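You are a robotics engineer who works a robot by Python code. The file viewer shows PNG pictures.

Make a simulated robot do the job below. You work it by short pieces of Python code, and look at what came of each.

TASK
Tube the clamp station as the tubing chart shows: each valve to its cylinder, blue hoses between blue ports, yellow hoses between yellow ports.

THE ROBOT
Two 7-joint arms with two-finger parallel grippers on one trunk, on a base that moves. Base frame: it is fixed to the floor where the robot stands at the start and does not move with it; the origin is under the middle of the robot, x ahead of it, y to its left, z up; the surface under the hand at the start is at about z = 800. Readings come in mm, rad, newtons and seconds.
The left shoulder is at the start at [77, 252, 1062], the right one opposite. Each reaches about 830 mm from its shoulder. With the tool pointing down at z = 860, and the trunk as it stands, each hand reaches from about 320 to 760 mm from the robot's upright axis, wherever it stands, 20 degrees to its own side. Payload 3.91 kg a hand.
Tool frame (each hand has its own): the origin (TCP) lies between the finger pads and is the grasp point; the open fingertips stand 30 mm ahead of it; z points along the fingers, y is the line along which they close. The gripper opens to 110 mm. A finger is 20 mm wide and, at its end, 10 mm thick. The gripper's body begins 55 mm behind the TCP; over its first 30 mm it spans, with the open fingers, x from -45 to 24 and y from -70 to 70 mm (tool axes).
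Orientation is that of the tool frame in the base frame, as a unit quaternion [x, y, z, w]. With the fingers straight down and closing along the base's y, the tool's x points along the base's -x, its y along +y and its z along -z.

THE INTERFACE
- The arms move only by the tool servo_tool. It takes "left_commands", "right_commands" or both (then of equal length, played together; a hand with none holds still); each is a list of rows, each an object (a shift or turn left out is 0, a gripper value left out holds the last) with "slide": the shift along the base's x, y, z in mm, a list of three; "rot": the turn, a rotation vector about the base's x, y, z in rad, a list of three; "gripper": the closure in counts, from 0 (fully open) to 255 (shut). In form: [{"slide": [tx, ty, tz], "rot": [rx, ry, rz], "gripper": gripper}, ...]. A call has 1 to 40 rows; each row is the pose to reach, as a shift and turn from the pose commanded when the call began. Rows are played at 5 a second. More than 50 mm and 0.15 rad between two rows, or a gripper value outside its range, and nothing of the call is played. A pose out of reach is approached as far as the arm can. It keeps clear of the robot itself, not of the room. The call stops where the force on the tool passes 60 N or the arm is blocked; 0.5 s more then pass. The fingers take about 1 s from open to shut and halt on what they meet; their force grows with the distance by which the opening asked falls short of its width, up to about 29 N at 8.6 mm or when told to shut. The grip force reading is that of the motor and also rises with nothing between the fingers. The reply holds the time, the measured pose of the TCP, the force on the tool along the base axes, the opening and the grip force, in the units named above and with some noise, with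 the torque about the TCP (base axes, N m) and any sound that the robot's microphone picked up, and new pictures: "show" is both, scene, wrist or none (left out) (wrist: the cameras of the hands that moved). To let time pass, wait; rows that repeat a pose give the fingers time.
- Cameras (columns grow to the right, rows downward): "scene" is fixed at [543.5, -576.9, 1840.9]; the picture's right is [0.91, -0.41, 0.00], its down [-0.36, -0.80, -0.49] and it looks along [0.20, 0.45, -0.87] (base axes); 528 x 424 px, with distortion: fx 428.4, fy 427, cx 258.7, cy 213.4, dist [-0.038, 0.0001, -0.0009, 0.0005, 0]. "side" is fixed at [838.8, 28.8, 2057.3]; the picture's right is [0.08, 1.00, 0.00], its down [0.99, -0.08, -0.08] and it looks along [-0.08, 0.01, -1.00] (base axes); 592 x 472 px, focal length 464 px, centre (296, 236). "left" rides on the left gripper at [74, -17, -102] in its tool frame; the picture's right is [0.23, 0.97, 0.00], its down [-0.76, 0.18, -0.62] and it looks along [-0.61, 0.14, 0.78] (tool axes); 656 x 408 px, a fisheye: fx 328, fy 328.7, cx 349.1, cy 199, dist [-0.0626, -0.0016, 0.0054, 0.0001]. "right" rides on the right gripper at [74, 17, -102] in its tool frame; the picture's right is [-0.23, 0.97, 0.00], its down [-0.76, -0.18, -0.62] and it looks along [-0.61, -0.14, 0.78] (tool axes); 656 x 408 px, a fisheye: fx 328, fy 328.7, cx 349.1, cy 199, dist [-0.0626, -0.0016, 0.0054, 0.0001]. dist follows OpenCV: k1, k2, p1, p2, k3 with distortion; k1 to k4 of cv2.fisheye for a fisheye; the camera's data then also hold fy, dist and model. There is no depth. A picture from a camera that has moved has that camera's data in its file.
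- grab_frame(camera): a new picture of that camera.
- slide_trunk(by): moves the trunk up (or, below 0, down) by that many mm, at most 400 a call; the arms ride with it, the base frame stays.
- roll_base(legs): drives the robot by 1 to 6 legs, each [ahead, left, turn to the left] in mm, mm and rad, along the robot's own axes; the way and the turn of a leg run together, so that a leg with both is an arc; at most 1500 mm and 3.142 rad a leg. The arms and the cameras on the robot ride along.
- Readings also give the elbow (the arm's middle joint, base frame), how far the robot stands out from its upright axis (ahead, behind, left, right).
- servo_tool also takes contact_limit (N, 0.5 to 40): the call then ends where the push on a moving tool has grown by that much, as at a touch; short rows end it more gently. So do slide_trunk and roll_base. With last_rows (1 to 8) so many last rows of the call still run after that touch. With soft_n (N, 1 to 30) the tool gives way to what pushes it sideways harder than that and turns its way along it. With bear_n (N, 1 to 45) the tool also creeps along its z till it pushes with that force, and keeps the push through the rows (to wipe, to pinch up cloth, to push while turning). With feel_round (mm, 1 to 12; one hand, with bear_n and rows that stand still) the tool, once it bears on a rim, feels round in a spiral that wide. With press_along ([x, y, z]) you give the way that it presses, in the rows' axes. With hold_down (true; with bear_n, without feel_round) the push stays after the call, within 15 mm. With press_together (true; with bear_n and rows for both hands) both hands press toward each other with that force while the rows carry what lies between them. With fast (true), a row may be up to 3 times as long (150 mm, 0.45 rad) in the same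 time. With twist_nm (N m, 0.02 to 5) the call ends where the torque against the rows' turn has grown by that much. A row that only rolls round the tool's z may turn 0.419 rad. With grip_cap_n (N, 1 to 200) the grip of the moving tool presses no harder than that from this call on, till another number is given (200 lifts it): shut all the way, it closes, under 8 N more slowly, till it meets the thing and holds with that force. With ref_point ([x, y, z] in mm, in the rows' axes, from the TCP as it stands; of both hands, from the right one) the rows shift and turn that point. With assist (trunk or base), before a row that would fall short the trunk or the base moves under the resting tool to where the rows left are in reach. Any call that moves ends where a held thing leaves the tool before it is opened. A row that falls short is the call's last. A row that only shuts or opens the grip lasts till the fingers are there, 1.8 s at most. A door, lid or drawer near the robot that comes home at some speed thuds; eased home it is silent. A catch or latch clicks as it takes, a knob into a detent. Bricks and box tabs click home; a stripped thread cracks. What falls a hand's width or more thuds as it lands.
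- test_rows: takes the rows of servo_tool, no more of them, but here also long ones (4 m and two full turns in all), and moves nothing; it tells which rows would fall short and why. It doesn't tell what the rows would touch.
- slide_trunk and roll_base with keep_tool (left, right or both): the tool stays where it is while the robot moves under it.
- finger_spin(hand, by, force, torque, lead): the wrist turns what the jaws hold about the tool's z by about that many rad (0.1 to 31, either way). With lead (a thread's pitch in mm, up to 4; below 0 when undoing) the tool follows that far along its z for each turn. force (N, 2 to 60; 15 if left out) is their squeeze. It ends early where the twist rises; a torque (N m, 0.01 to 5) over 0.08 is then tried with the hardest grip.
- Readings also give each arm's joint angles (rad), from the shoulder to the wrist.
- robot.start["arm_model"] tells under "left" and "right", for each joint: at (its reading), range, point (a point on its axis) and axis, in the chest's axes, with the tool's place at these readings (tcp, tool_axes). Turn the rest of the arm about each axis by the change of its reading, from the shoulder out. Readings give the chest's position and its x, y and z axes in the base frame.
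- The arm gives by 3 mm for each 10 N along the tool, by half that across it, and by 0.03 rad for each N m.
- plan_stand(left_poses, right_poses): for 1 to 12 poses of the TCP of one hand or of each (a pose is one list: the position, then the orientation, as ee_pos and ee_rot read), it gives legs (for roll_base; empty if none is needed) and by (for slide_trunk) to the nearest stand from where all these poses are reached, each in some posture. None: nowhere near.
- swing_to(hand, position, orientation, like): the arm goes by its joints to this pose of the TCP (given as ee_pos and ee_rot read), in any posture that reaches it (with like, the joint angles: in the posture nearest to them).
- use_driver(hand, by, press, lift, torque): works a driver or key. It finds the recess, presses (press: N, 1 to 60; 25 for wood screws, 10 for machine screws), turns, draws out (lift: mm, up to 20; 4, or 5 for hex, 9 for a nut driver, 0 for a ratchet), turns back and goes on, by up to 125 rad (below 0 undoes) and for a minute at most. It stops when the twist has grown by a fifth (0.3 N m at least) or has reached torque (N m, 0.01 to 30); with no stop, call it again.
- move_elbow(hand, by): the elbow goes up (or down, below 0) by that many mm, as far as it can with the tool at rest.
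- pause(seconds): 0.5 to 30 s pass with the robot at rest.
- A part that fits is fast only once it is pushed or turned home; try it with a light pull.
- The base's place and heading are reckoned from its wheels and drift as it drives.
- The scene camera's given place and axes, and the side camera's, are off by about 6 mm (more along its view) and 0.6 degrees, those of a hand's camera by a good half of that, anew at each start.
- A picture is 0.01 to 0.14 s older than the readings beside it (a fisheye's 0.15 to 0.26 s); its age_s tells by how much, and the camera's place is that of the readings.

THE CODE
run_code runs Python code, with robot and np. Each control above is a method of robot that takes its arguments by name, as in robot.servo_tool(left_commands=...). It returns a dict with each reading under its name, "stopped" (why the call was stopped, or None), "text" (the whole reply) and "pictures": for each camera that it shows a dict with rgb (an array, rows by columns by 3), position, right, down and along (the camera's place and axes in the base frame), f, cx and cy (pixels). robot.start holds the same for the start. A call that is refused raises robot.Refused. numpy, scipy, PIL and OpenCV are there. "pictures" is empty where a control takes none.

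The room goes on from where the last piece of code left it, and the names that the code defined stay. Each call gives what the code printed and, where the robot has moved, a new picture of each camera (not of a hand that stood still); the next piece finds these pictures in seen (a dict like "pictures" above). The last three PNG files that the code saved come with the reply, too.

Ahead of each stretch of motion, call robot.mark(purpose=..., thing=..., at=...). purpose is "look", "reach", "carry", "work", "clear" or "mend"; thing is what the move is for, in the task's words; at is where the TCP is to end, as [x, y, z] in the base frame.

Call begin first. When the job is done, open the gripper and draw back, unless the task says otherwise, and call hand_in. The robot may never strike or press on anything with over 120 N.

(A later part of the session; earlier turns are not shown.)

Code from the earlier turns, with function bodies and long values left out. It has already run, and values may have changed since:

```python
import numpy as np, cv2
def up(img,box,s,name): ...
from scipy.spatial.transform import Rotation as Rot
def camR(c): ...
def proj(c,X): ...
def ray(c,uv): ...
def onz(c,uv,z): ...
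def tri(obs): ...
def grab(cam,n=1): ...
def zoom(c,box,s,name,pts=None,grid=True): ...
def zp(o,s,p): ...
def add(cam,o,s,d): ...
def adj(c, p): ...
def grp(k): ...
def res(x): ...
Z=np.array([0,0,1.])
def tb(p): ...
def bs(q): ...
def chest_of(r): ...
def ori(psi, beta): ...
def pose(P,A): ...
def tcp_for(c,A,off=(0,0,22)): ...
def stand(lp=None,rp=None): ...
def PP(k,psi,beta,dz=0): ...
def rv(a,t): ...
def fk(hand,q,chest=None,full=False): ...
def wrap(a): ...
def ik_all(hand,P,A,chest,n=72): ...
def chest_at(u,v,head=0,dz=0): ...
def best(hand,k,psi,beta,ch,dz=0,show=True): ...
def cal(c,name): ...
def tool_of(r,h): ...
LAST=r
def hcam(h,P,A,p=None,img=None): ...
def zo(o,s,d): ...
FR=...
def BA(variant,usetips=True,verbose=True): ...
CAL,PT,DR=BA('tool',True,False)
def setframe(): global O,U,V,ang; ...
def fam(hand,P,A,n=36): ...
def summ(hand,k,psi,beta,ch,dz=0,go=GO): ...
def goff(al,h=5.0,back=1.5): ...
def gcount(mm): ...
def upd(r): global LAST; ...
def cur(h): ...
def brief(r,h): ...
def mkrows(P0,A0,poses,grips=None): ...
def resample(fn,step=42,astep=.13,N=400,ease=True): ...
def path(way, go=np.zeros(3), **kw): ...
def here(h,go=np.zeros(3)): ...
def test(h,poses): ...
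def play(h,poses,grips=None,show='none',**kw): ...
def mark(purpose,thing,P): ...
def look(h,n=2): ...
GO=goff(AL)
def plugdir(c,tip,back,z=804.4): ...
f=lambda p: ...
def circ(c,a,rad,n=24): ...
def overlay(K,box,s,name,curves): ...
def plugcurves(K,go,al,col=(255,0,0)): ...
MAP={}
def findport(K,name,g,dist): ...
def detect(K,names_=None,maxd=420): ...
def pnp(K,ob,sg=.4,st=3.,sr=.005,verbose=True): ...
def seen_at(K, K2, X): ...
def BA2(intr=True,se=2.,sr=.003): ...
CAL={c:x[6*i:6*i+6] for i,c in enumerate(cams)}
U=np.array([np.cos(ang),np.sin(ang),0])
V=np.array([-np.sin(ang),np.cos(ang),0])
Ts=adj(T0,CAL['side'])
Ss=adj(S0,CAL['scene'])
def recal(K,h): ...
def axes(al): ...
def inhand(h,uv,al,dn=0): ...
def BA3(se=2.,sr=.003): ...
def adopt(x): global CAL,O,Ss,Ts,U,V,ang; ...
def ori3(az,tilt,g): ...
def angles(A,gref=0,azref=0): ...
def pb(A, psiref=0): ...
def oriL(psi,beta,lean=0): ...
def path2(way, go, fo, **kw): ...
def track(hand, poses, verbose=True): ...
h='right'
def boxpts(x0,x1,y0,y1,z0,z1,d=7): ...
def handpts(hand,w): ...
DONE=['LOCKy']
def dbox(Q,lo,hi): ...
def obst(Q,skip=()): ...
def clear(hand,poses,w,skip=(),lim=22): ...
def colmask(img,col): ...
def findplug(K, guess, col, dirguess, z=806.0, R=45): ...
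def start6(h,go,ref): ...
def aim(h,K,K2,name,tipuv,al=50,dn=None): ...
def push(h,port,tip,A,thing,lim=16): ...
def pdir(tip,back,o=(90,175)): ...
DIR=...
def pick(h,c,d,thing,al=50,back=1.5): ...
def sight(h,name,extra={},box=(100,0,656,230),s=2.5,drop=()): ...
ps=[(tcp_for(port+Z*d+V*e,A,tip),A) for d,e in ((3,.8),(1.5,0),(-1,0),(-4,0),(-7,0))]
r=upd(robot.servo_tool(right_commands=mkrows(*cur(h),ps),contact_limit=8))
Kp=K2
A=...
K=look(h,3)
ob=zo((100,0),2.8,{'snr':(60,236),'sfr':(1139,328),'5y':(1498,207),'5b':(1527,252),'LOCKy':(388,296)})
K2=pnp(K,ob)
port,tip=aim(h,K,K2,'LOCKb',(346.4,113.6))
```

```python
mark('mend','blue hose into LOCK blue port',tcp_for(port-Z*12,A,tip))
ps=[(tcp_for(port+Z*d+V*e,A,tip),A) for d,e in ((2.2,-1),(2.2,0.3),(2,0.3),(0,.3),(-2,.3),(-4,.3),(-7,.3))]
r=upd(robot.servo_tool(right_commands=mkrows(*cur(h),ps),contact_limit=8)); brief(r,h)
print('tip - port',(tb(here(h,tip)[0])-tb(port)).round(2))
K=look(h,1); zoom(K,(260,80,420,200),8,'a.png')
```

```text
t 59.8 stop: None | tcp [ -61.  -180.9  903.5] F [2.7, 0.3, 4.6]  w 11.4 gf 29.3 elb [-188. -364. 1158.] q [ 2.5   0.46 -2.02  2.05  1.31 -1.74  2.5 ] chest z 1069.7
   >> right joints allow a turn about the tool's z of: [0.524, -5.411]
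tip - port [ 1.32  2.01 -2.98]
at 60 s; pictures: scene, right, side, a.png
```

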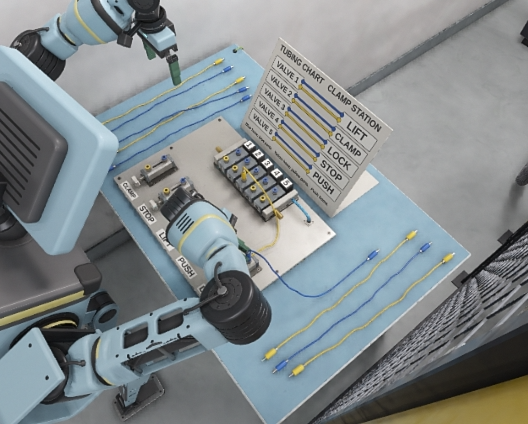

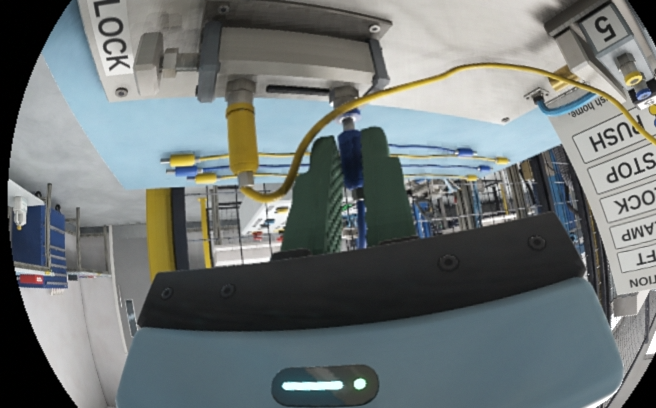

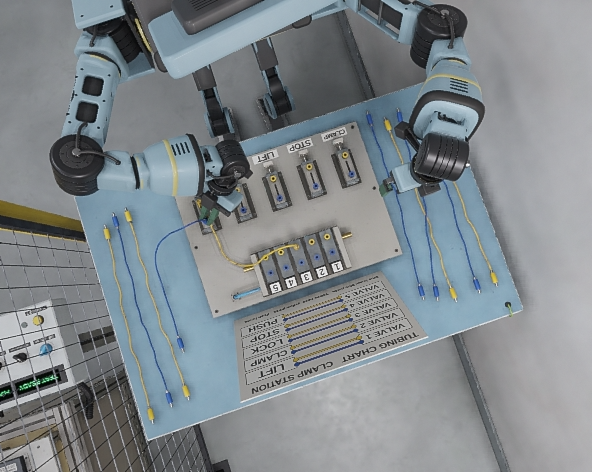

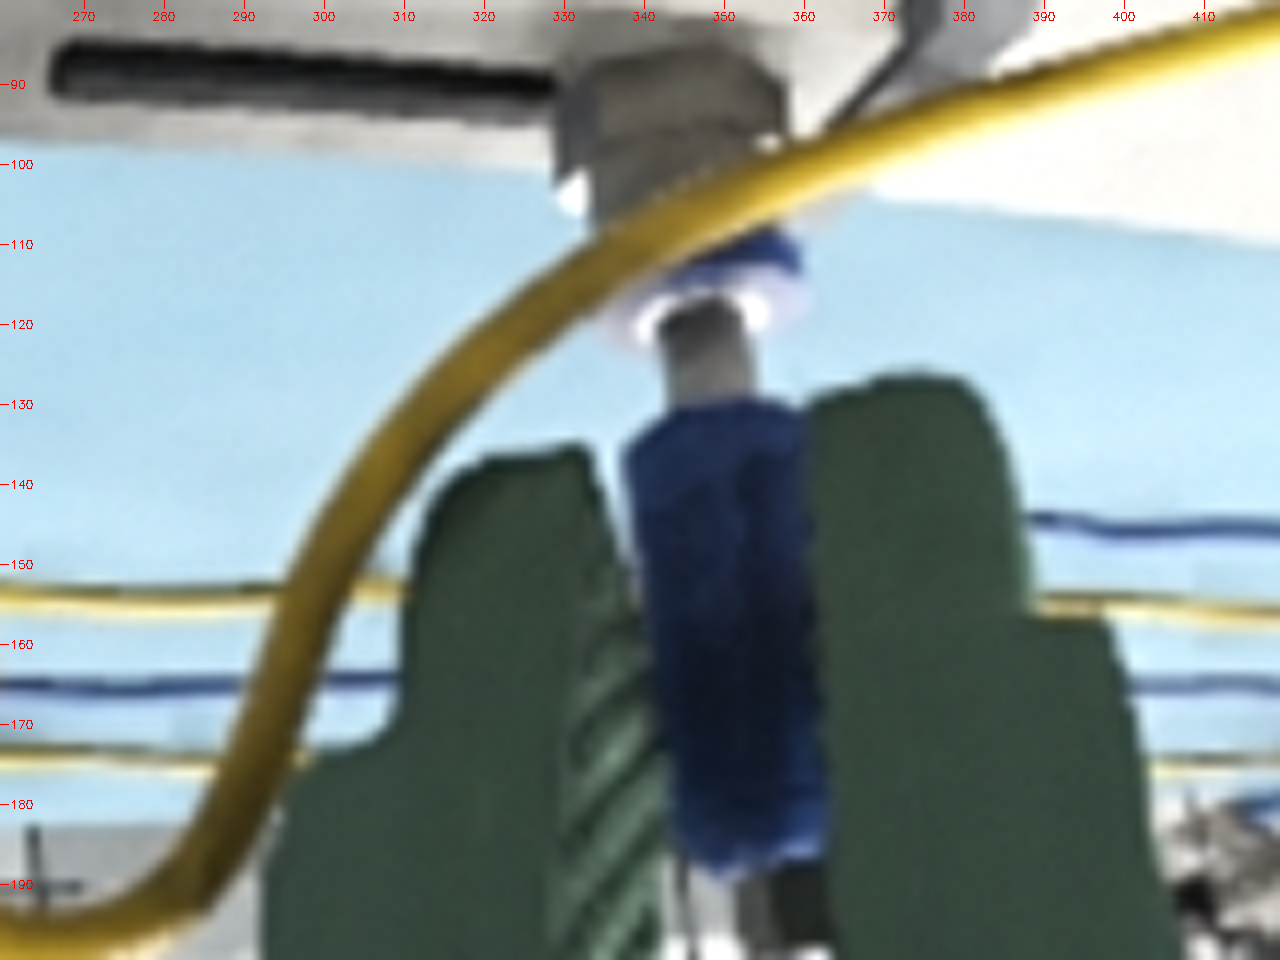

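```python
mark('work','blue hose into LOCK blue port',tcp_for(port-Z*12,A,tip))
rows=[{'slide':list(map(float,U*.6-Z*d))} for d in (3,6,9,12,15,18,21,24)]
r=upd(robot.servo_tool(right_commands=rows,contact_limit=16)); brief(r,h)
print('tip - port',(tb(here(h,tip)[0])-tb(port)).round(2))
K=look(h,1); zoom(K,(260,80,420,200),6,'a.png')
T=adj(grab('side',4),CAL['side']); c,d=findplug(T,[250,-370],'b',0); zoom(T,(140,190,310,370),5,'b.png',proj(T,bs(c)))
```

```text
t 61.6 stop: stopped in row 6 (right hand): the force on the tool changed by as much as was asked; the commanded pose now lies on the row's line, as far along as the tool got | tcp [ -61.9 -180.8  895.2] F [0.3, -2.1, 3.7]  w 11.4 gf 28.9 elb [-185. -360. 1156.] q [ 2.48  0.45 -2.03  2.04  1.3  -1.74  2.51] chest z 1069.6
   >> right joints allow a turn about the tool's z of: [0.524, -5.411]
   >> heard: snap
   >> stopped in row 6 (right hand): the force on the tool changed by as much as was asked; the commanded pose now lies on the row's line, as far along as the tool got
tip - port [  0.51   1.97 -11.19]
plug at [ 228.7 -372.4] dir 3.0 / 1.8 len 27.3 wid 13.1
at 62 s; pictures: scene, right, side, a.png, b.png
```

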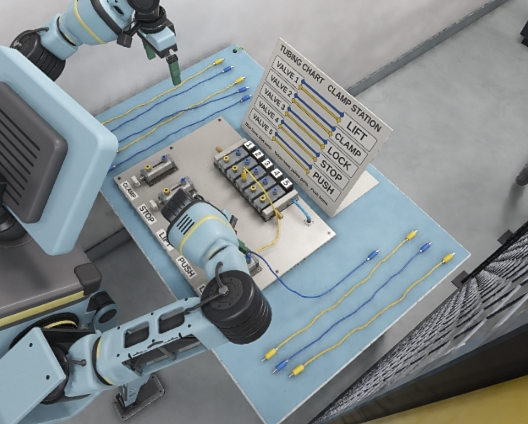

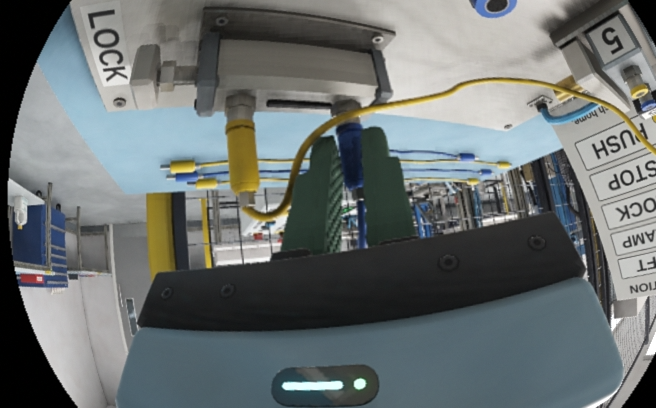

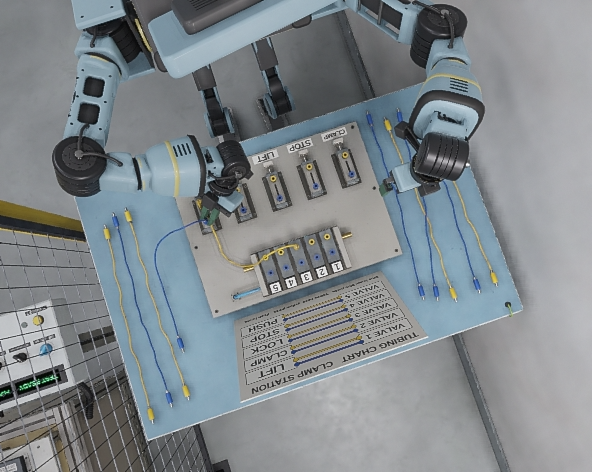

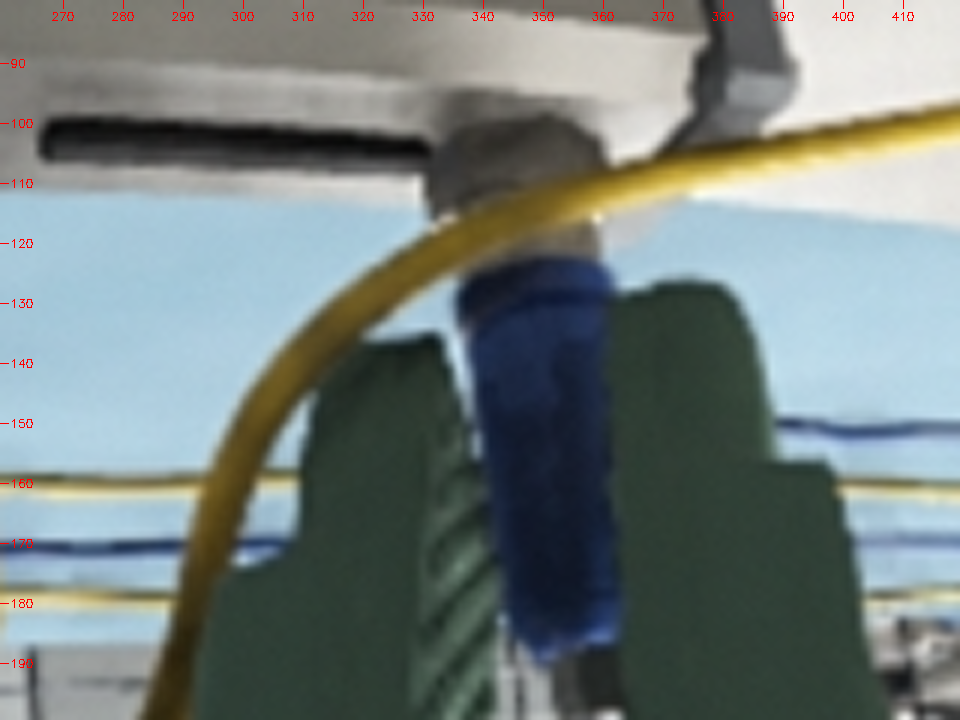

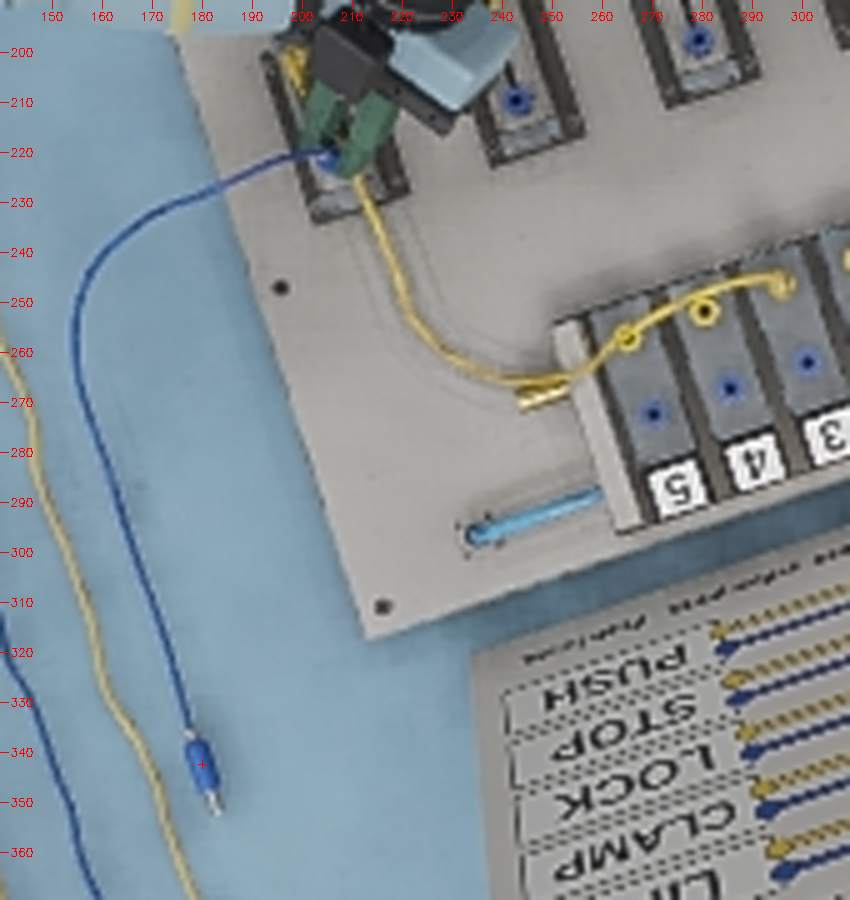

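```python
DONE.append('LOCKb')
def release(h,thing,w=25):
    mark('clear',thing,cur(h)[0]-cur(h)[1][:,2]*30)
    r=upd(robot.servo_tool(**{h+'_commands':[{'gripper':gcount(w)}]})); return r
def to_far(h,c,d,w=25,back=28,zt=980,go=GO):
    s=1 if h=='right' else -1
    p0,A0=here(h,go); t0=tb(p0); a0=np.array(angles(A0)); bk=tb(p0-A0[:,2]*back+Z*6); g1=-180*s
    f=lambda x:bk[:2]+(np.array(c[:2])-bk[:2])*x
    az=lambda x:a0[0]+(d-a0[0])*x
    way=[[*t0,*a0],[*bk,a0[0],a0[1]-1,a0[2]],[*f(.06),zt-22,az(.15),37,g1*.1],[*f(.4),zt,az(.55),38,g1*.5],[*f(.82),925,az(.92),45,g1*.9],[c[0],c[1],834,d,50,g1]]
    return path2(way,go,ori3)
far,fd=c,d
ps=to_far(h,far,fd); track(h,ps); ok=test(h,ps); cl=clear(h,ps,25,skip=['LOCKb'])
if ok and all(v[0]>4 for v in cl.values()):
    release(h,'blue hose in LOCK blue port')
    mark('reach','blue hose, far plug',ps[-1][0]-Z*28)
    r=play(h,ps)
    K=look(h); c,d=findplug(K,far,'b',fd); zoom(K,(250,60,470,280),4,'a.png',proj(K,[bs(c)]))
```

```text
0: elb [-184. -358. 1156.] mg 0.21 jump 0.07 q [ 2.5  0.4 -2.   2.1  1.3 -1.8  2.5]
3: elb [-207. -386. 1185.] mg 0.24 jump 0.16 q [ 2.6  0.5 -1.9  2.1  1.4 -1.8  2.1]
6: elb [-226. -403. 1202.] mg 0.28 jump 0.15 q [ 2.7  0.6 -2.   2.1  1.4 -1.6  1.6]
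9: elb [-242. -416. 1216.] mg 0.20 jump 0.15 q [ 2.8  0.6 -2.1  2.   1.4 -1.5  1.1]
12: elb [-256. -425. 1226.] mg 0.13 jump 0.15 q [ 2.8  0.7 -2.2  2.   1.4 -1.4  0.7]
15: elb [-261. -440. 1215.] mg 0.15 jump 0.15 q [ 2.8  0.7 -2.2  1.9  1.3 -1.3  0.2]
18: elb [-263. -451. 1202.] mg 0.18 jump 0.15 q [ 2.8  0.8 -2.2  1.8  1.3 -1.2 -0.3]
21: elb [-265. -453. 1203.] mg 0.17 jump 0.15 q [ 2.8  0.8 -2.2  1.8  1.3 -1.1 -0.7]
24: elb [-262. -453. 1199.] mg 0.18 jump 0.15 q [ 2.8  0.8 -2.3  1.7  1.3 -0.9 -1.2]
27: elb [-252. -449. 1188.] mg 0.17 jump 0.16 q [ 2.7  0.7 -2.4  1.5  1.4 -0.7 -1.6]
30: elb [-228. -440. 1151.] mg 0.14 jump 0.14 q [ 2.6  0.7 -2.4  1.3  1.4 -0.4 -2.1]
32: elb [-209. -429. 1110.] mg 0.15 jump 0.09 q [ 2.4  0.7 -2.4  1.1  1.4 -0.3 -2.3]
test 33 right hand would fall short: row 27, 28 (row 27: the arm would meet the robot's body; short by 0.0 mm and 0.175 rad; another posture of the arm reaches the last pose; with assist the robot looks for a place from which the rows are in reach)
clearance {('fing', 'plugs'): (11.6, 0)}
at 62 s; pictures: scene, side
```

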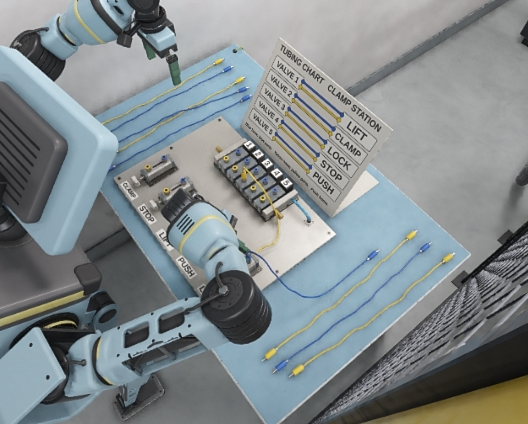

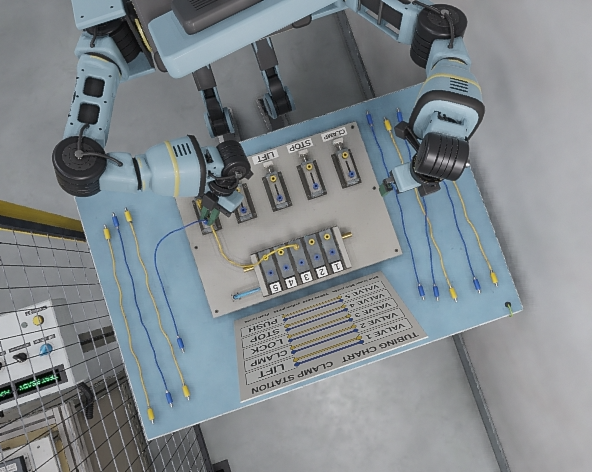

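```python
for zt in (965,950):
    ps=to_far(h,far,fd,zt=zt); ok=test(h,ps)
    if ok: break
print(zt,ok)
```

```text
test 33 right hand would fall short: row 27, 28 (row 27: the arm would meet the robot's body; short by 0.0 mm and 0.175 rad; another posture of the arm reaches the last pose; with assist the robot looks for a place from which the rows are in reach)
test 33 right hand would fall short: row 27, 28 (row 27: the arm would meet the robot's body; short by 1.0 mm and 0.175 rad; another posture of the arm reaches the last pose; with assist the robot looks for a place from which the rows are in reach)
950 False
at 62 s; pictures: scene, side
```

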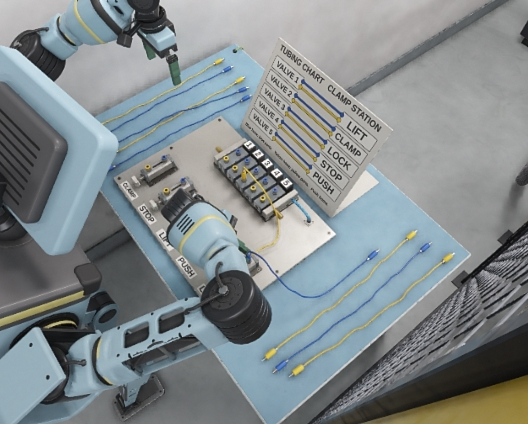

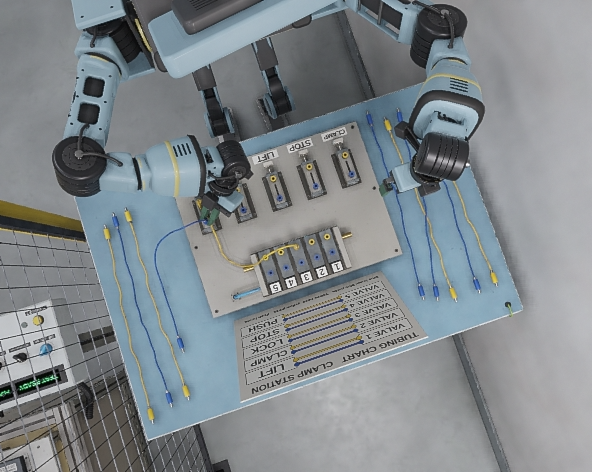

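```python
def to_far(h,c,d,w=25,back=28,zt=975,go=GO,rl=(.1,.5,.9),tl=(37,38,45),fx=(.06,.4,.82),azs=(.15,.55,.92),z3=925):
    s=1 if h=='right' else -1
    p0,A0=here(h,go); t0=tb(p0); a0=np.array(angles(A0)); bk=tb(p0-A0[:,2]*back+Z*6); g1=-180*s
    f=lambda x:bk[:2]+(np.array(c[:2])-bk[:2])*x
    az=lambda x:a0[0]+(d-a0[0])*x
    way=[[*t0,*a0],[*bk,a0[0],a0[1]-1,a0[2]]]+[[*f(fx[i]),z,az(azs[i]),tl[i],g1*rl[i]] for i,z in enumerate((zt-22,zt,z3))]+[[c[0],c[1],834,d,50,g1]]
    return path2(way,go,ori3)
for kw in (dict(rl=(.1,.65,1.),),dict(tl=(35,30,35)),dict(azs=(.3,.9,1.1)),dict(rl=(.1,.75,1.),fx=(.06,.3,.75),azs=(.3,.9,1.))):
    ps=to_far(h,far,fd,**kw); ok=test(h,ps)
    if ok: break
print(kw,ok)
```

```text
test 35 right hand would fall short: row 27, 28 (row 27: joint 6, 7 at its end (1 is at the shoulder); short by 1.0 mm and 1.257 rad; another posture of the arm reaches the last pose; with assist the robot looks for a place from which the rows are in reach)
test 34 right hand would fall short: row 27, 28 (row 27: the arm would meet the robot's body; short by 1.0 mm and 0.227 rad; another posture of the arm reaches the last pose; with assist the robot looks for a place from which the rows are in reach)
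test 34 right hand would fall short: row 27 (row 27: the arm would meet the robot's body; short by 0.0 mm and 0.14 rad; another posture of the arm reaches the last pose; with assist the robot looks for a place from which the rows are in reach)
test 37 right hand would fall short: row 27, 28, 29, 30, 31, 32 (row 27: joint 6, 7 at its end (1 is at the shoulder); short by 2.0 mm and 1.833 rad; another posture of the arm reaches the last pose; with assist the robot looks for a place from which the rows are in reach)
{'rl': (0.1, 0.75, 1.0), 'fx': (0.06, 0.3, 0.75), 'azs': (0.3, 0.9, 1.0)} False
at 62 s; pictures: scene, side
```

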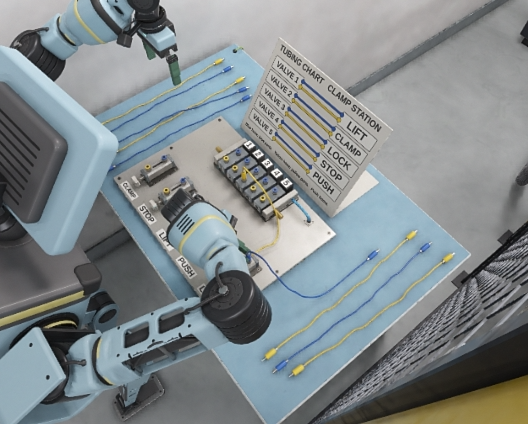

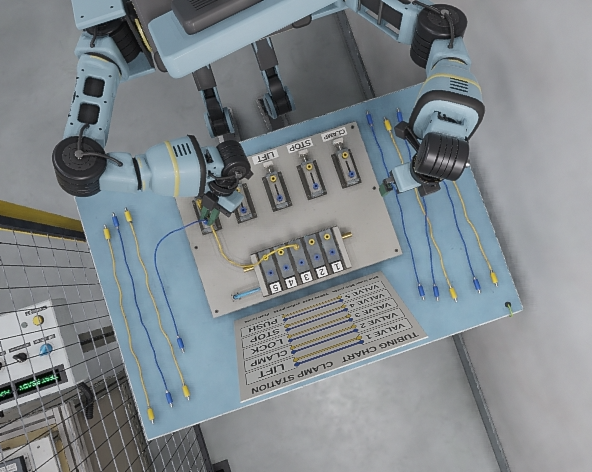

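```python
def mkrows(P0,A0,poses,grips=None):
    rows=[]; prev=np.zeros(3)
    for i,(P,A) in enumerate(poses):
        v=Rot.from_matrix(A@A0.T).as_rotvec(); n=np.linalg.norm(v)
        if n>1:
            v2=v/n*(n-2*np.pi)
            if np.linalg.norm(v2-prev)<np.linalg.norm(v-prev): v=v2
        prev=v
        row={'slide':[float(x) for x in P-P0],'rot':[float(x) for x in v]}
        if grips is not None and grips[i] is not None: row['gripper']=int(grips[i])
        rows.append(row)
    return rows
ps=to_far(h,far,fd); ok=test(h,ps); cl=clear(h,ps,25,skip=['LOCKb'])
if ok and all(v[0]>4 for v in cl.values()):
    release(h,'blue hose in LOCK blue port')
    mark('reach','blue hose, far plug',ps[-1][0]-Z*28)
    r=play(h,ps)
    K=look(h); c,d=findplug(K,far,'b',fd); zoom(K,(250,60,470,280),4,'a.png',proj(K,[bs(c)]))
```

```text
test 33 every row is in reach
clearance {('fing', 'plugs'): (11.6, 0)}
t 69.2 stop: None | tcp [ 211.9 -373.9  856.8] F [-0.4, -0.3, 0.2]  w 25.6 gf 0.1 elb [-215. -447. 1079.] q [ 2.29  0.74 -2.13  1.15  1.29 -0.4  -2.4 ] chest z 1066.7
   >> right joints allow a turn about the tool's z of: [6.283, -0.698]
   err [ 0.9 -0.5  1.3] [ 0.009 -0.006 -0.002]
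plug at [ 229.6 -372.8] dir 2.6 / 2.3 len 28.2 wid 12.6
at 69 s; pictures: scene, right, side, a.png
```

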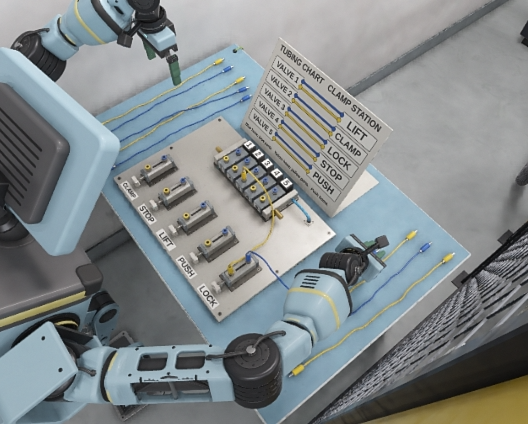

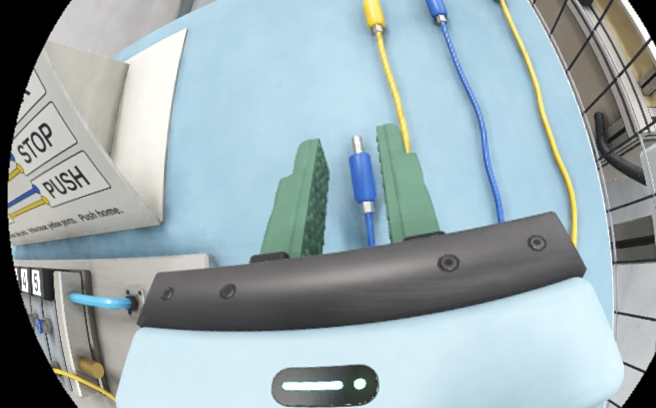

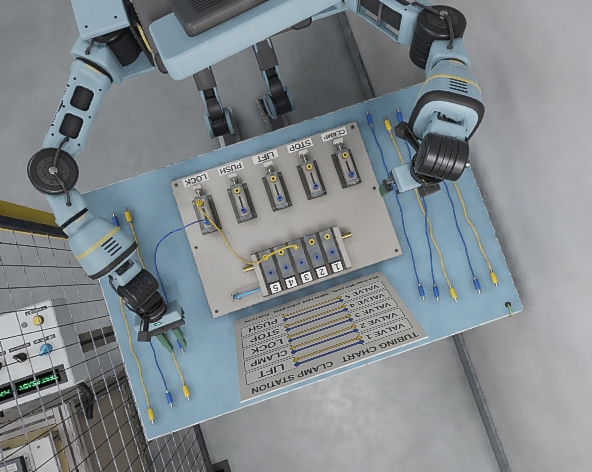

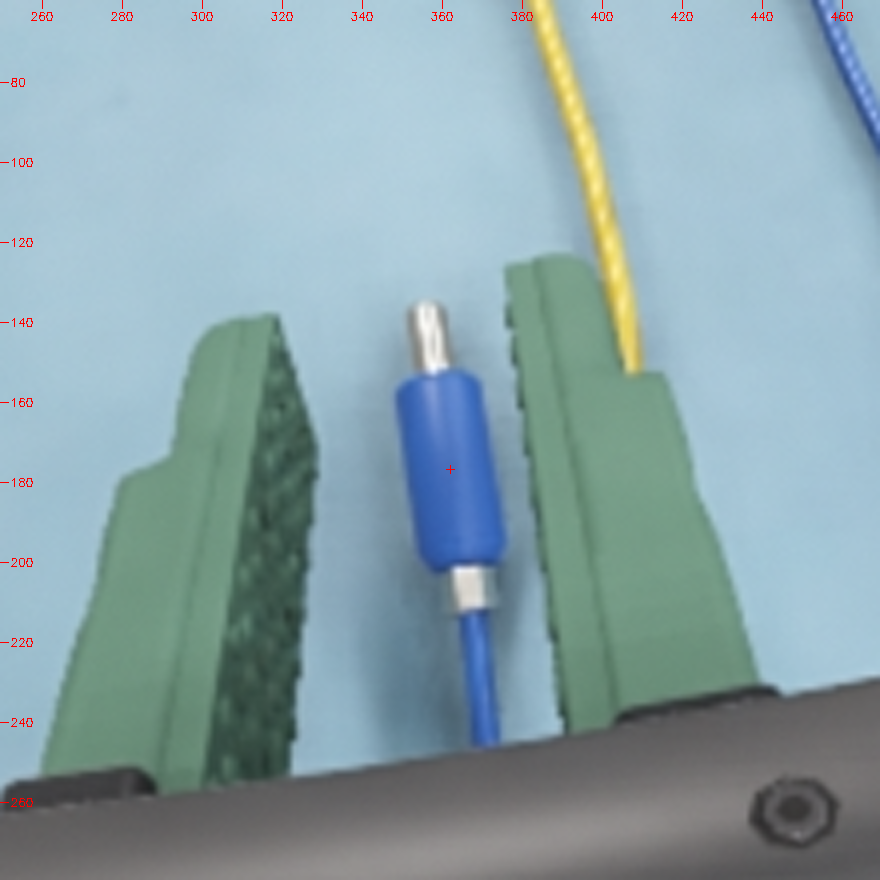

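```python
r=pick(h,c,d,'blue hose, far plug')
def hover_rows(q,psi,al=50,hz=31.5): return [[q[0],q[1],q[2]+hz+12,psi,90-al,0],[q[0],q[1],q[2]+hz,psi,90-al,0]]
def slow_end(ps):
    (Pa,Aa),(Pb,Ab)=ps[-2],ps[-1]; return ps[:-1]+[(Pa+(Pb-Pa)*.75,Ab),(Pb,Ab)]
s0=start6(h,GO,180); q=MAP['3b']
way=[s0,[s0[0]-6,s0[1]+3,845,s0[3]-2,-45,0],[170,-270,935,150,-12,0],[125,-90,965,105,24,0],[q[0],q[1]-4,q[2]+66,87,38,0]]+hover_rows(q,85)
ps=slow_end(path2(way,GO,oriL)); ok=test(h,ps); cl=clear(h,ps+[(ps[-1][0]-Z*20,ps[-1][1])],25,skip=['3b'])
if ok and 10<LAST[h+'_grip_width']<13:
    mark('carry','blue hose to valve 3 blue port',ps[-1][0]-Z*20)
    r=play(h,ps); K,K2,ob=sight(h,'3b')
```

```text
t 72.3 stop: None | tcp [ 211.5 -372.8  828.3] F [0.0, 0.4, 1.2]  w 11.2 gf 29.4 elb [-210. -443. 1065.] q [ 2.23  0.72 -2.12  1.12  1.24 -0.38 -2.37] chest z 1066.7
   >> right joints allow a turn about the tool's z of: [6.283, -0.873]
   >> a touch in row 9; it went on from row 11
grasp at [ 229.1 -372.2  806.8]
test 21 right hand would fall short: row 10, 11, 12, 13, 14, 15, 16 (row 10: the arm is stretched; short by 8.0 mm and 0.052 rad; another posture of the arm reaches the last pose; with assist the robot looks for a place from which the rows are in reach)
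clearance {('fing', 'plugs'): (6.1, 21), ('fing', 'coils'): (-1.6, 21), ('fing', 'valves'): (10.1, 21), ('fing', 'ports'): (12.8, 21)}
at 72 s; pictures: scene, right, side, a.png
```

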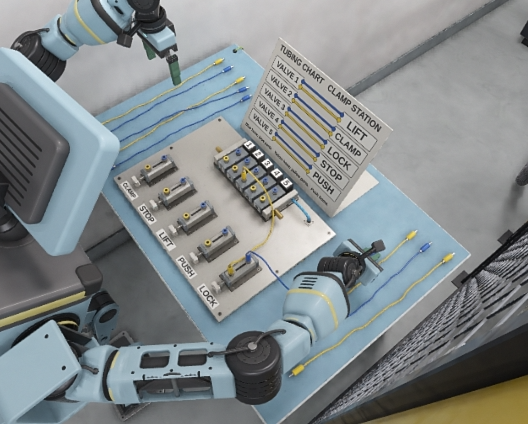

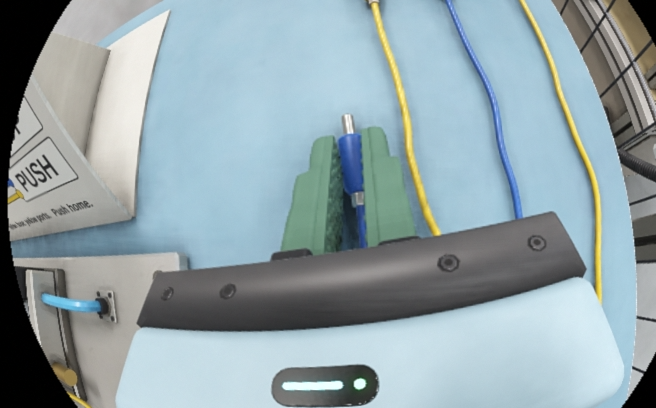

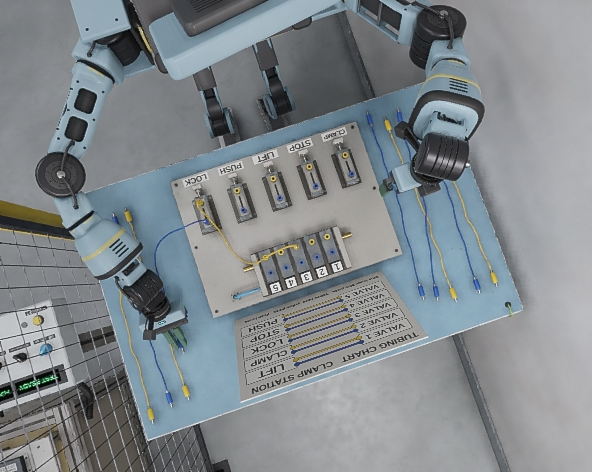

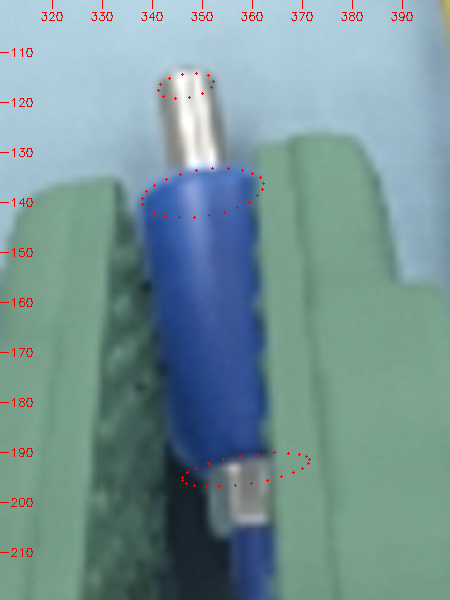

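```python
for p,pq in [((810,972),(1030,168)),((874,952),None),((800,962),None),((868,940),None)]:
    print(tb(onz(Ts,zp((185,135),7,p),866)[0]).round(1))
print(tb(tri([(Ts,zp((185,135),7,(851,993))),(Ss,zp((120,135),7,(1031,199))),(hcam('left',*FR[4]['tool'],CAL['left']),zp((60,0),3.5,(277,400)))])[0]))
_obst=obst
def obst(Q,skip=()):
    o=_obst(Q,skip); o['coils']=dbox(Q,(153,-105,800),(186,105,867)); return o
for psi in (70,78):
    way=[s0,[s0[0]-8,s0[1]+3,845,s0[3]-2,-45,0],[130,-280,930,150,-14,0],[85,-110,960,98,24,0],[q[0]-6,q[1]-6,q[2]+68,psi+1,38,0]]+hover_rows(q,psi)
    ps=slow_end(path2(way,GO,oriL)); ok=test(h,ps); cl=clear(h,ps+[(ps[-1][0]-Z*20,ps[-1][1])],21,skip=['3b'])
```

```text
[157.  -11.5 866. ]
[157.6  13.2 866. ]
[152.4 -13.8 866. ]
[152.7  12.5 866. ]
[169.47576616   0.36440314 862.40204639]
test 23 every row is in reach
clearance {('fing', 'plugs'): (5.0, 23), ('fing', 'coils'): (6.3, 23), ('fing', 'valves'): (10.1, 23), ('fing', 'ports'): (12.3, 23)}
test 22 every row is in reach
clearance {('fing', 'plugs'): (6.6, 22), ('fing', 'coils'): (4.7, 22), ('fing', 'valves'): (10.1, 22), ('fing', 'ports'): (13.6, 22)}
at 72 s; pictures: scene, side
```

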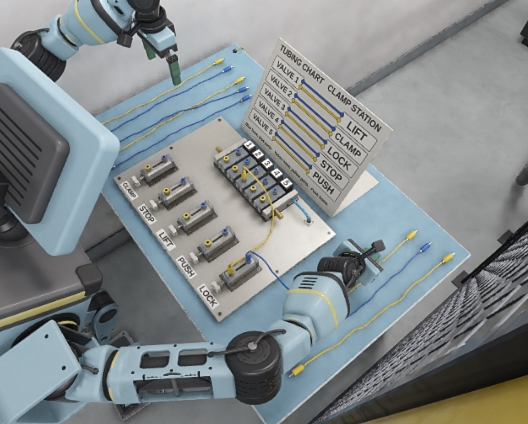

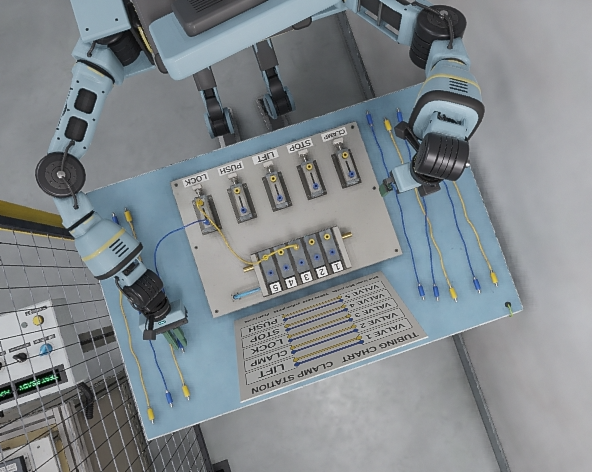

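```python
mark('carry','blue hose to valve 3 blue port',ps[-1][0]-Z*20)
r=play(h,ps); K,K2,ob=sight(h,'3b')
```

```text
t 77.1 stop: None | tcp [126.1 -20.4 912.9] F [-0.2, -0.4, -0.2]  w 11.1 gf 29.1 elb [-157. -309. 1091.] q [ 2.26  0.29 -1.84  0.98  2.33 -0.94 -0.89] chest z 1069.4
   >> right joints allow a turn about the tool's z of: [4.014, -2.269]
   err [ 0.5  0.7 -2.6] [-0.001 -0.004  0.001]
pnp shift [ 0.94 -2.06  0.76] rot [ 0.0006 -0.0006  0.002 ] {'LIFTb': [0.1, 0.0], '3b': [-0.1, -0.0], '4y': [-0.0, -0.0], '4b': [0.1, 0.0]}
at 77 s; pictures: scene, right, side, b.png, a.png
```

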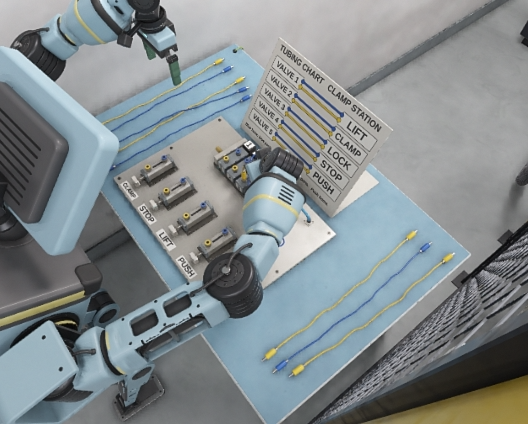

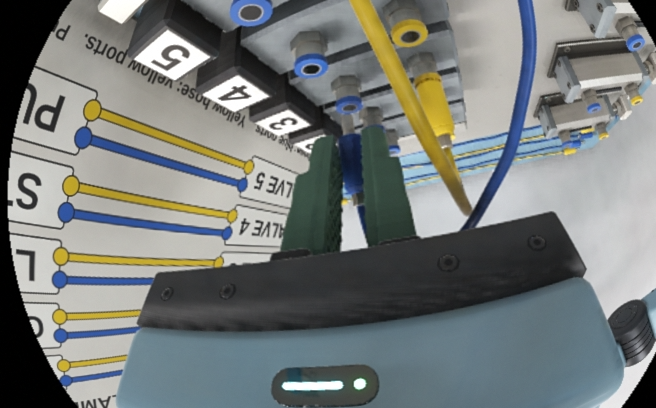

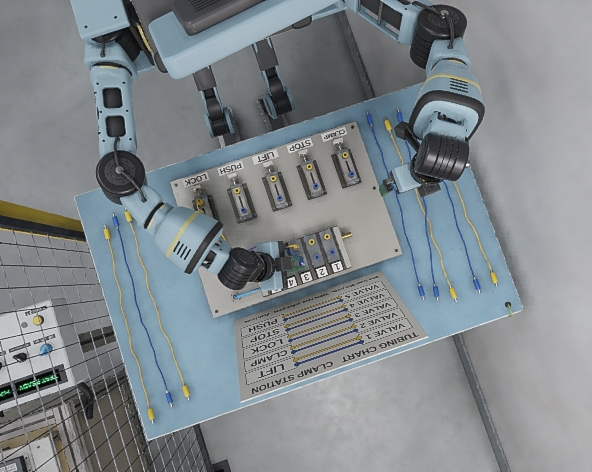

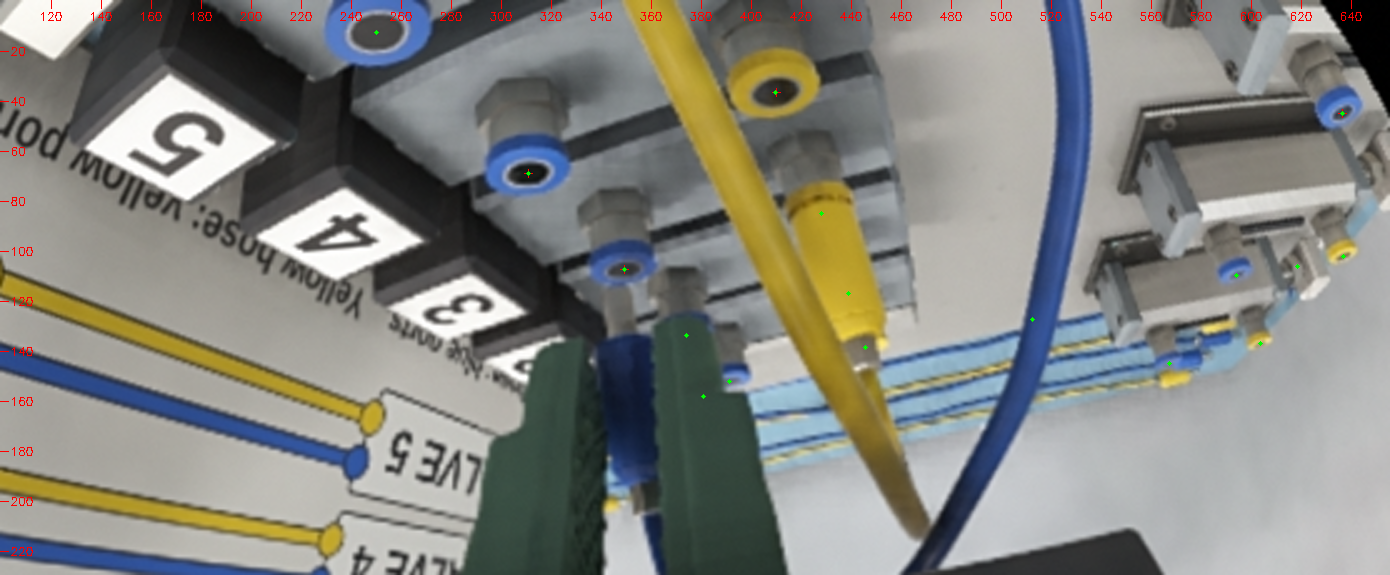

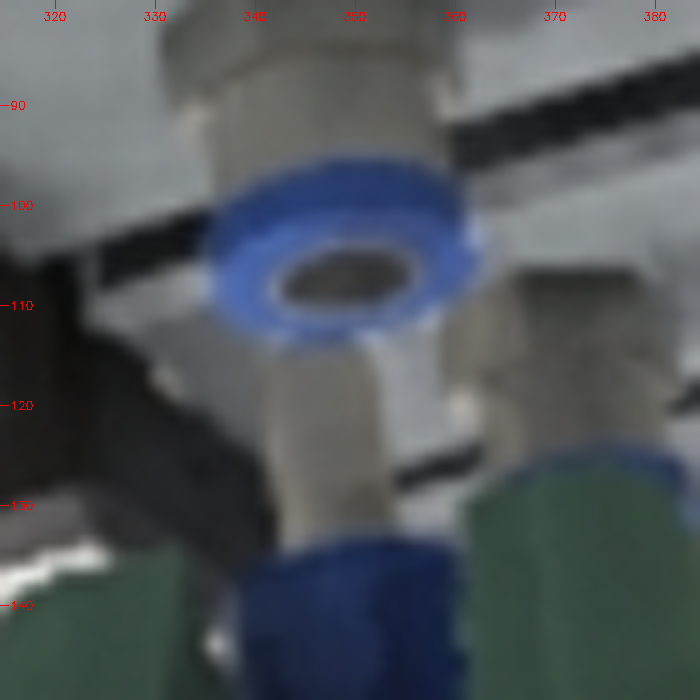

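```python
DN={'right':-0.6,'left':-0.6}
def home(h,port,tip,thing,lim=19):
    f=np.array(LAST[h+'_force']); sh=np.clip(f*[1,1,0]*.15,-.6,.6)
    rows=[{'slide':list(map(float,sh-Z*d))} for d in (3,6,9,12,15,18,21,24,26)]
    r=upd(robot.servo_tool(**{h+'_commands':rows},contact_limit=float(max(8,lim-max(0,f[2]))))); brief(r,h)
    print('tip - port',(tb(here(h,tip)[0])-tb(port)).round(2)); return 'snap' in r['text']
def insert(h,port,tip,thing,purpose='work',bias=(0,0)):
    A=cur(h)[1]; p0=here(h,tip)[0]; H=p0[2]-port[2]; tg=port+U*bias[0]+V*bias[1]
    zs=([max(H-1.5,2.5),max(H-3,2)] if H>2 else [H+1.5,H+1.5])+[1.5,-1,-3.5,-6,-8.5]
    ps=[(tcp_for(tg+Z*d,A,tip),A) for d in zs]
    if H<=2: ps[0]=(tcp_for((p0+tg+Z*H)/2+Z*1.5,A,tip),A)
    mark(purpose,thing,tcp_for(port-Z*12,A,tip))
    r=upd(robot.servo_tool(**{h+'_commands':mkrows(*cur(h),ps)},contact_limit=8)); brief(r,h)
    d=tb(here(h,tip)[0])-tb(port); print('tip - port',d.round(2)); snap=False
    if d[2]<-2.8: snap=home(h,port,tip,thing)
    K=look(h,2); zoom(K,(300,80,400,170),7,'a.png'); print('SNAP',snap); return snap,K
port,tip=aim(h,K,K2,'3b',(346.6,116.0))
snap,K=insert(h,port,tip,'blue hose into valve 3 blue port')
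```

```text
tip in tool [10.25 -0.04 46.57] tip - port [ 1.8  -0.98  4.87]
t 78.9 stop: None | tcp [124.  -18.3 903.2] F [2.0, 1.9, 4.9]  w 11.1 gf 29.6 elb [-158. -309. 1086.] q [ 2.24  0.3  -1.84  1.    2.32 -0.92 -0.89] chest z 1069.4
   >> right joints allow a turn about the tool's z of: [4.014, -2.269]
tip - port [-0.15  1.43 -4.63]
t 80.8 stop: stopped in row 7 (right hand): the force on the tool changed by as much as was asked; the commanded pose now lies on the row's line, as far along as the tool got | tcp [124.7 -18.8 896. ] F [-1.4, -0.4, 1.9]  w 11.1 gf 28.4 elb [-155. -306. 1087.] q [ 2.25  0.3  -1.88  1.    2.37 -0.89 -0.93] chest z 1068.4
   >> right joints allow a turn about the tool's z of: [4.014, -2.094]
   >> heard: snap
   >> stopped in row 7 (right hand): the force on the tool changed by as much as was asked; the commanded pose now lies on the row's line, as far along as the tool got
tip - port [  0.3    1.34 -11.66]
SNAP True
at 81 s; pictures: scene, right, side, a.png
```

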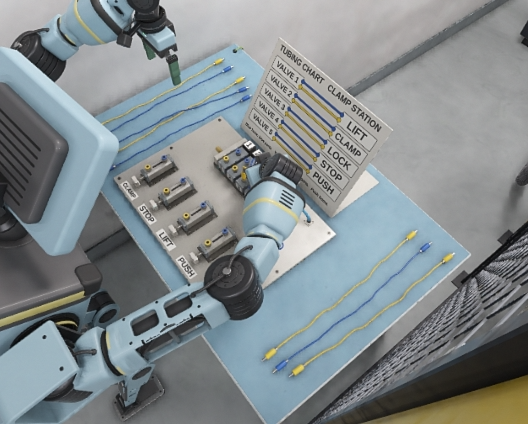

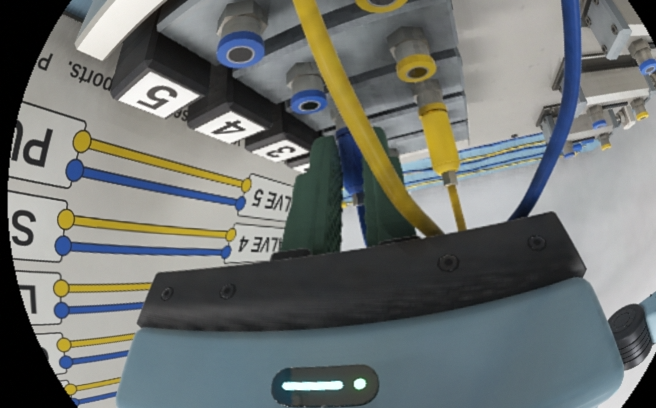

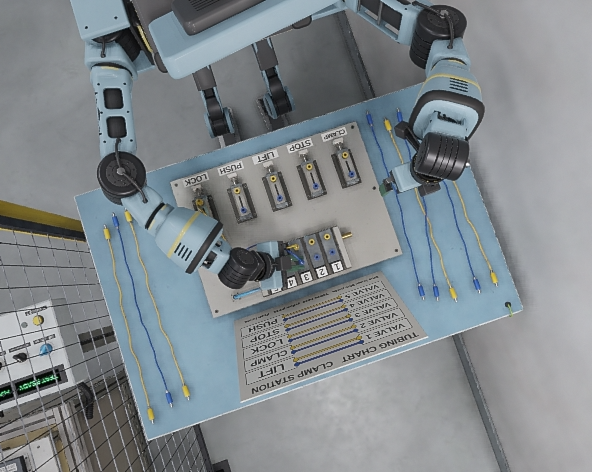

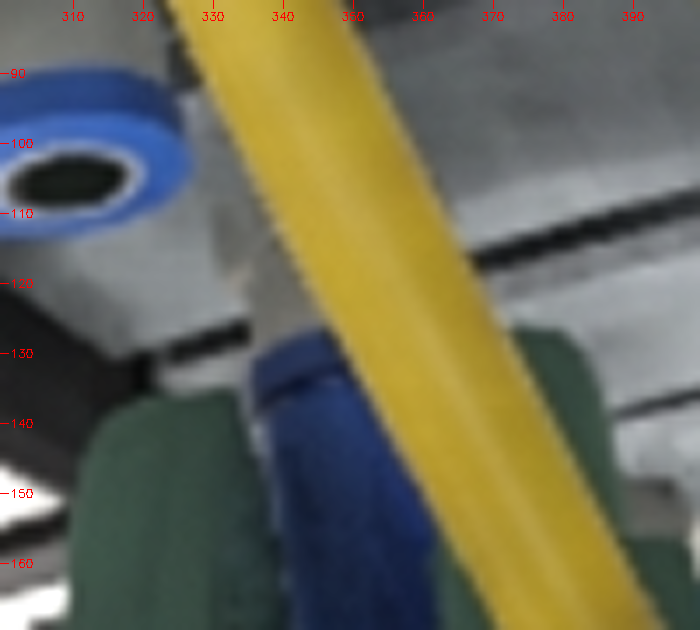

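```python
DONE.append('3b')
def to_near(h,t,d,al=50,back=88,zt=985,mid=None):
    s=1 if h=='right' else -1; go=goff(al)
    s0=start6(h,go,75*s); p0,A0=here(h,go); bk=tb(p0-A0[:,2]*back); b1=tb(p0-A0[:,2]*back*.5)
    f=lambda x:bk[:2]+(np.array(t[:2])-bk[:2])*x
    way=[s0,[*b1,*s0[3:]],[*bk,*s0[3:]],[*f(.25),zt,s0[3]*.72+d*.28,25,0],[*f(.8),940,s0[3]*.18+d*.82,-25,0],[t[0]-2,t[1],834,d,-al,0]]
    return path2(way,go,oriL)
t=tb(PT['R3n']); d=DIR['R3n']-180
ps=to_near(h,t,d); track(h,ps); ok=test(h,ps); cl=clear(h,ps,25,skip=['3b'])
if ok and all(v[0]>3 for v in cl.values()):
    release(h,'blue hose in valve 3 blue port',22)
    mark('reach','yellow hose, near plug',ps[-1][0]-Z*28)
    r=play(h,ps,[None]*8+[gcount(26)]*(len(ps)-8))
    K=look(h); c,d=findplug(K,t,'y',180); zoom(K,(250,60,470,280),4,'a.png',proj(K,[bs(c)]))
    T=grab('side',2); zoom(T,(150,170,370,330),5,'b.png')
```

```text
0: elb [-160. -322. 1094.] mg 0.49 jump 0.04 q [ 2.3  0.3 -1.9  1.   2.4 -0.9 -0.9]
3: elb [-198. -398. 1140.] mg 0.52 jump 0.20 q [ 2.4  0.6 -1.8  1.3  2.2 -1.  -0.6]
6: elb [-233. -434. 1172.] mg 0.36 jump 0.14 q [ 2.6  0.7 -1.9  1.6  2.  -1.2 -0.1]
9: elb [-254. -451. 1184.] mg 0.28 jump 0.09 q [ 2.7  0.8 -1.9  1.7  1.9 -1.4  0.2]
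12: elb [-263. -461. 1185.] mg 0.24 jump 0.07 q [ 2.7  0.8 -2.1  1.7  2.  -1.7  0.3]
15: elb [-267. -471. 1174.] mg 0.16 jump 0.06 q [ 2.7  0.8 -2.2  1.6  2.1 -1.8  0.4]
18: elb [-248. -469. 1133.] mg 0.13 jump 0.11 q [ 2.5  0.8 -2.4  1.4  2.2 -1.9  0.3]
19: elb [-243. -468. 1121.] mg 0.12 jump 0.06 q [ 2.5  0.8 -2.4  1.4  2.2 -1.9  0.3]
test 20 every row is in reach
clearance {('fing', 'coils'): (18.1, 0), ('fing', 'ports'): (21.2, 0), ('fing', 'plugs'): (10.3, 0)}
t 86.0 stop: None | tcp [-123.1 -405.5  853.7] F [0.4, 0.5, 0.3]  w 25.3 gf 0.0 elb [-250. -482. 1094.] q [ 2.35  0.88 -2.21  1.36  2.12 -1.97  0.35] chest z 1072.8
   >> right joints allow a turn about the tool's z of: [2.618, -3.316]
   err [ 1.8 -1.2 -1.8] [-0.003 -0.002 -0.004]
plug at [-141.4 -404.1] dir 181.2 / 180.5 len 30.2 wid 13.5
at 86 s; pictures: scene, right, side, a.png, b.png
```

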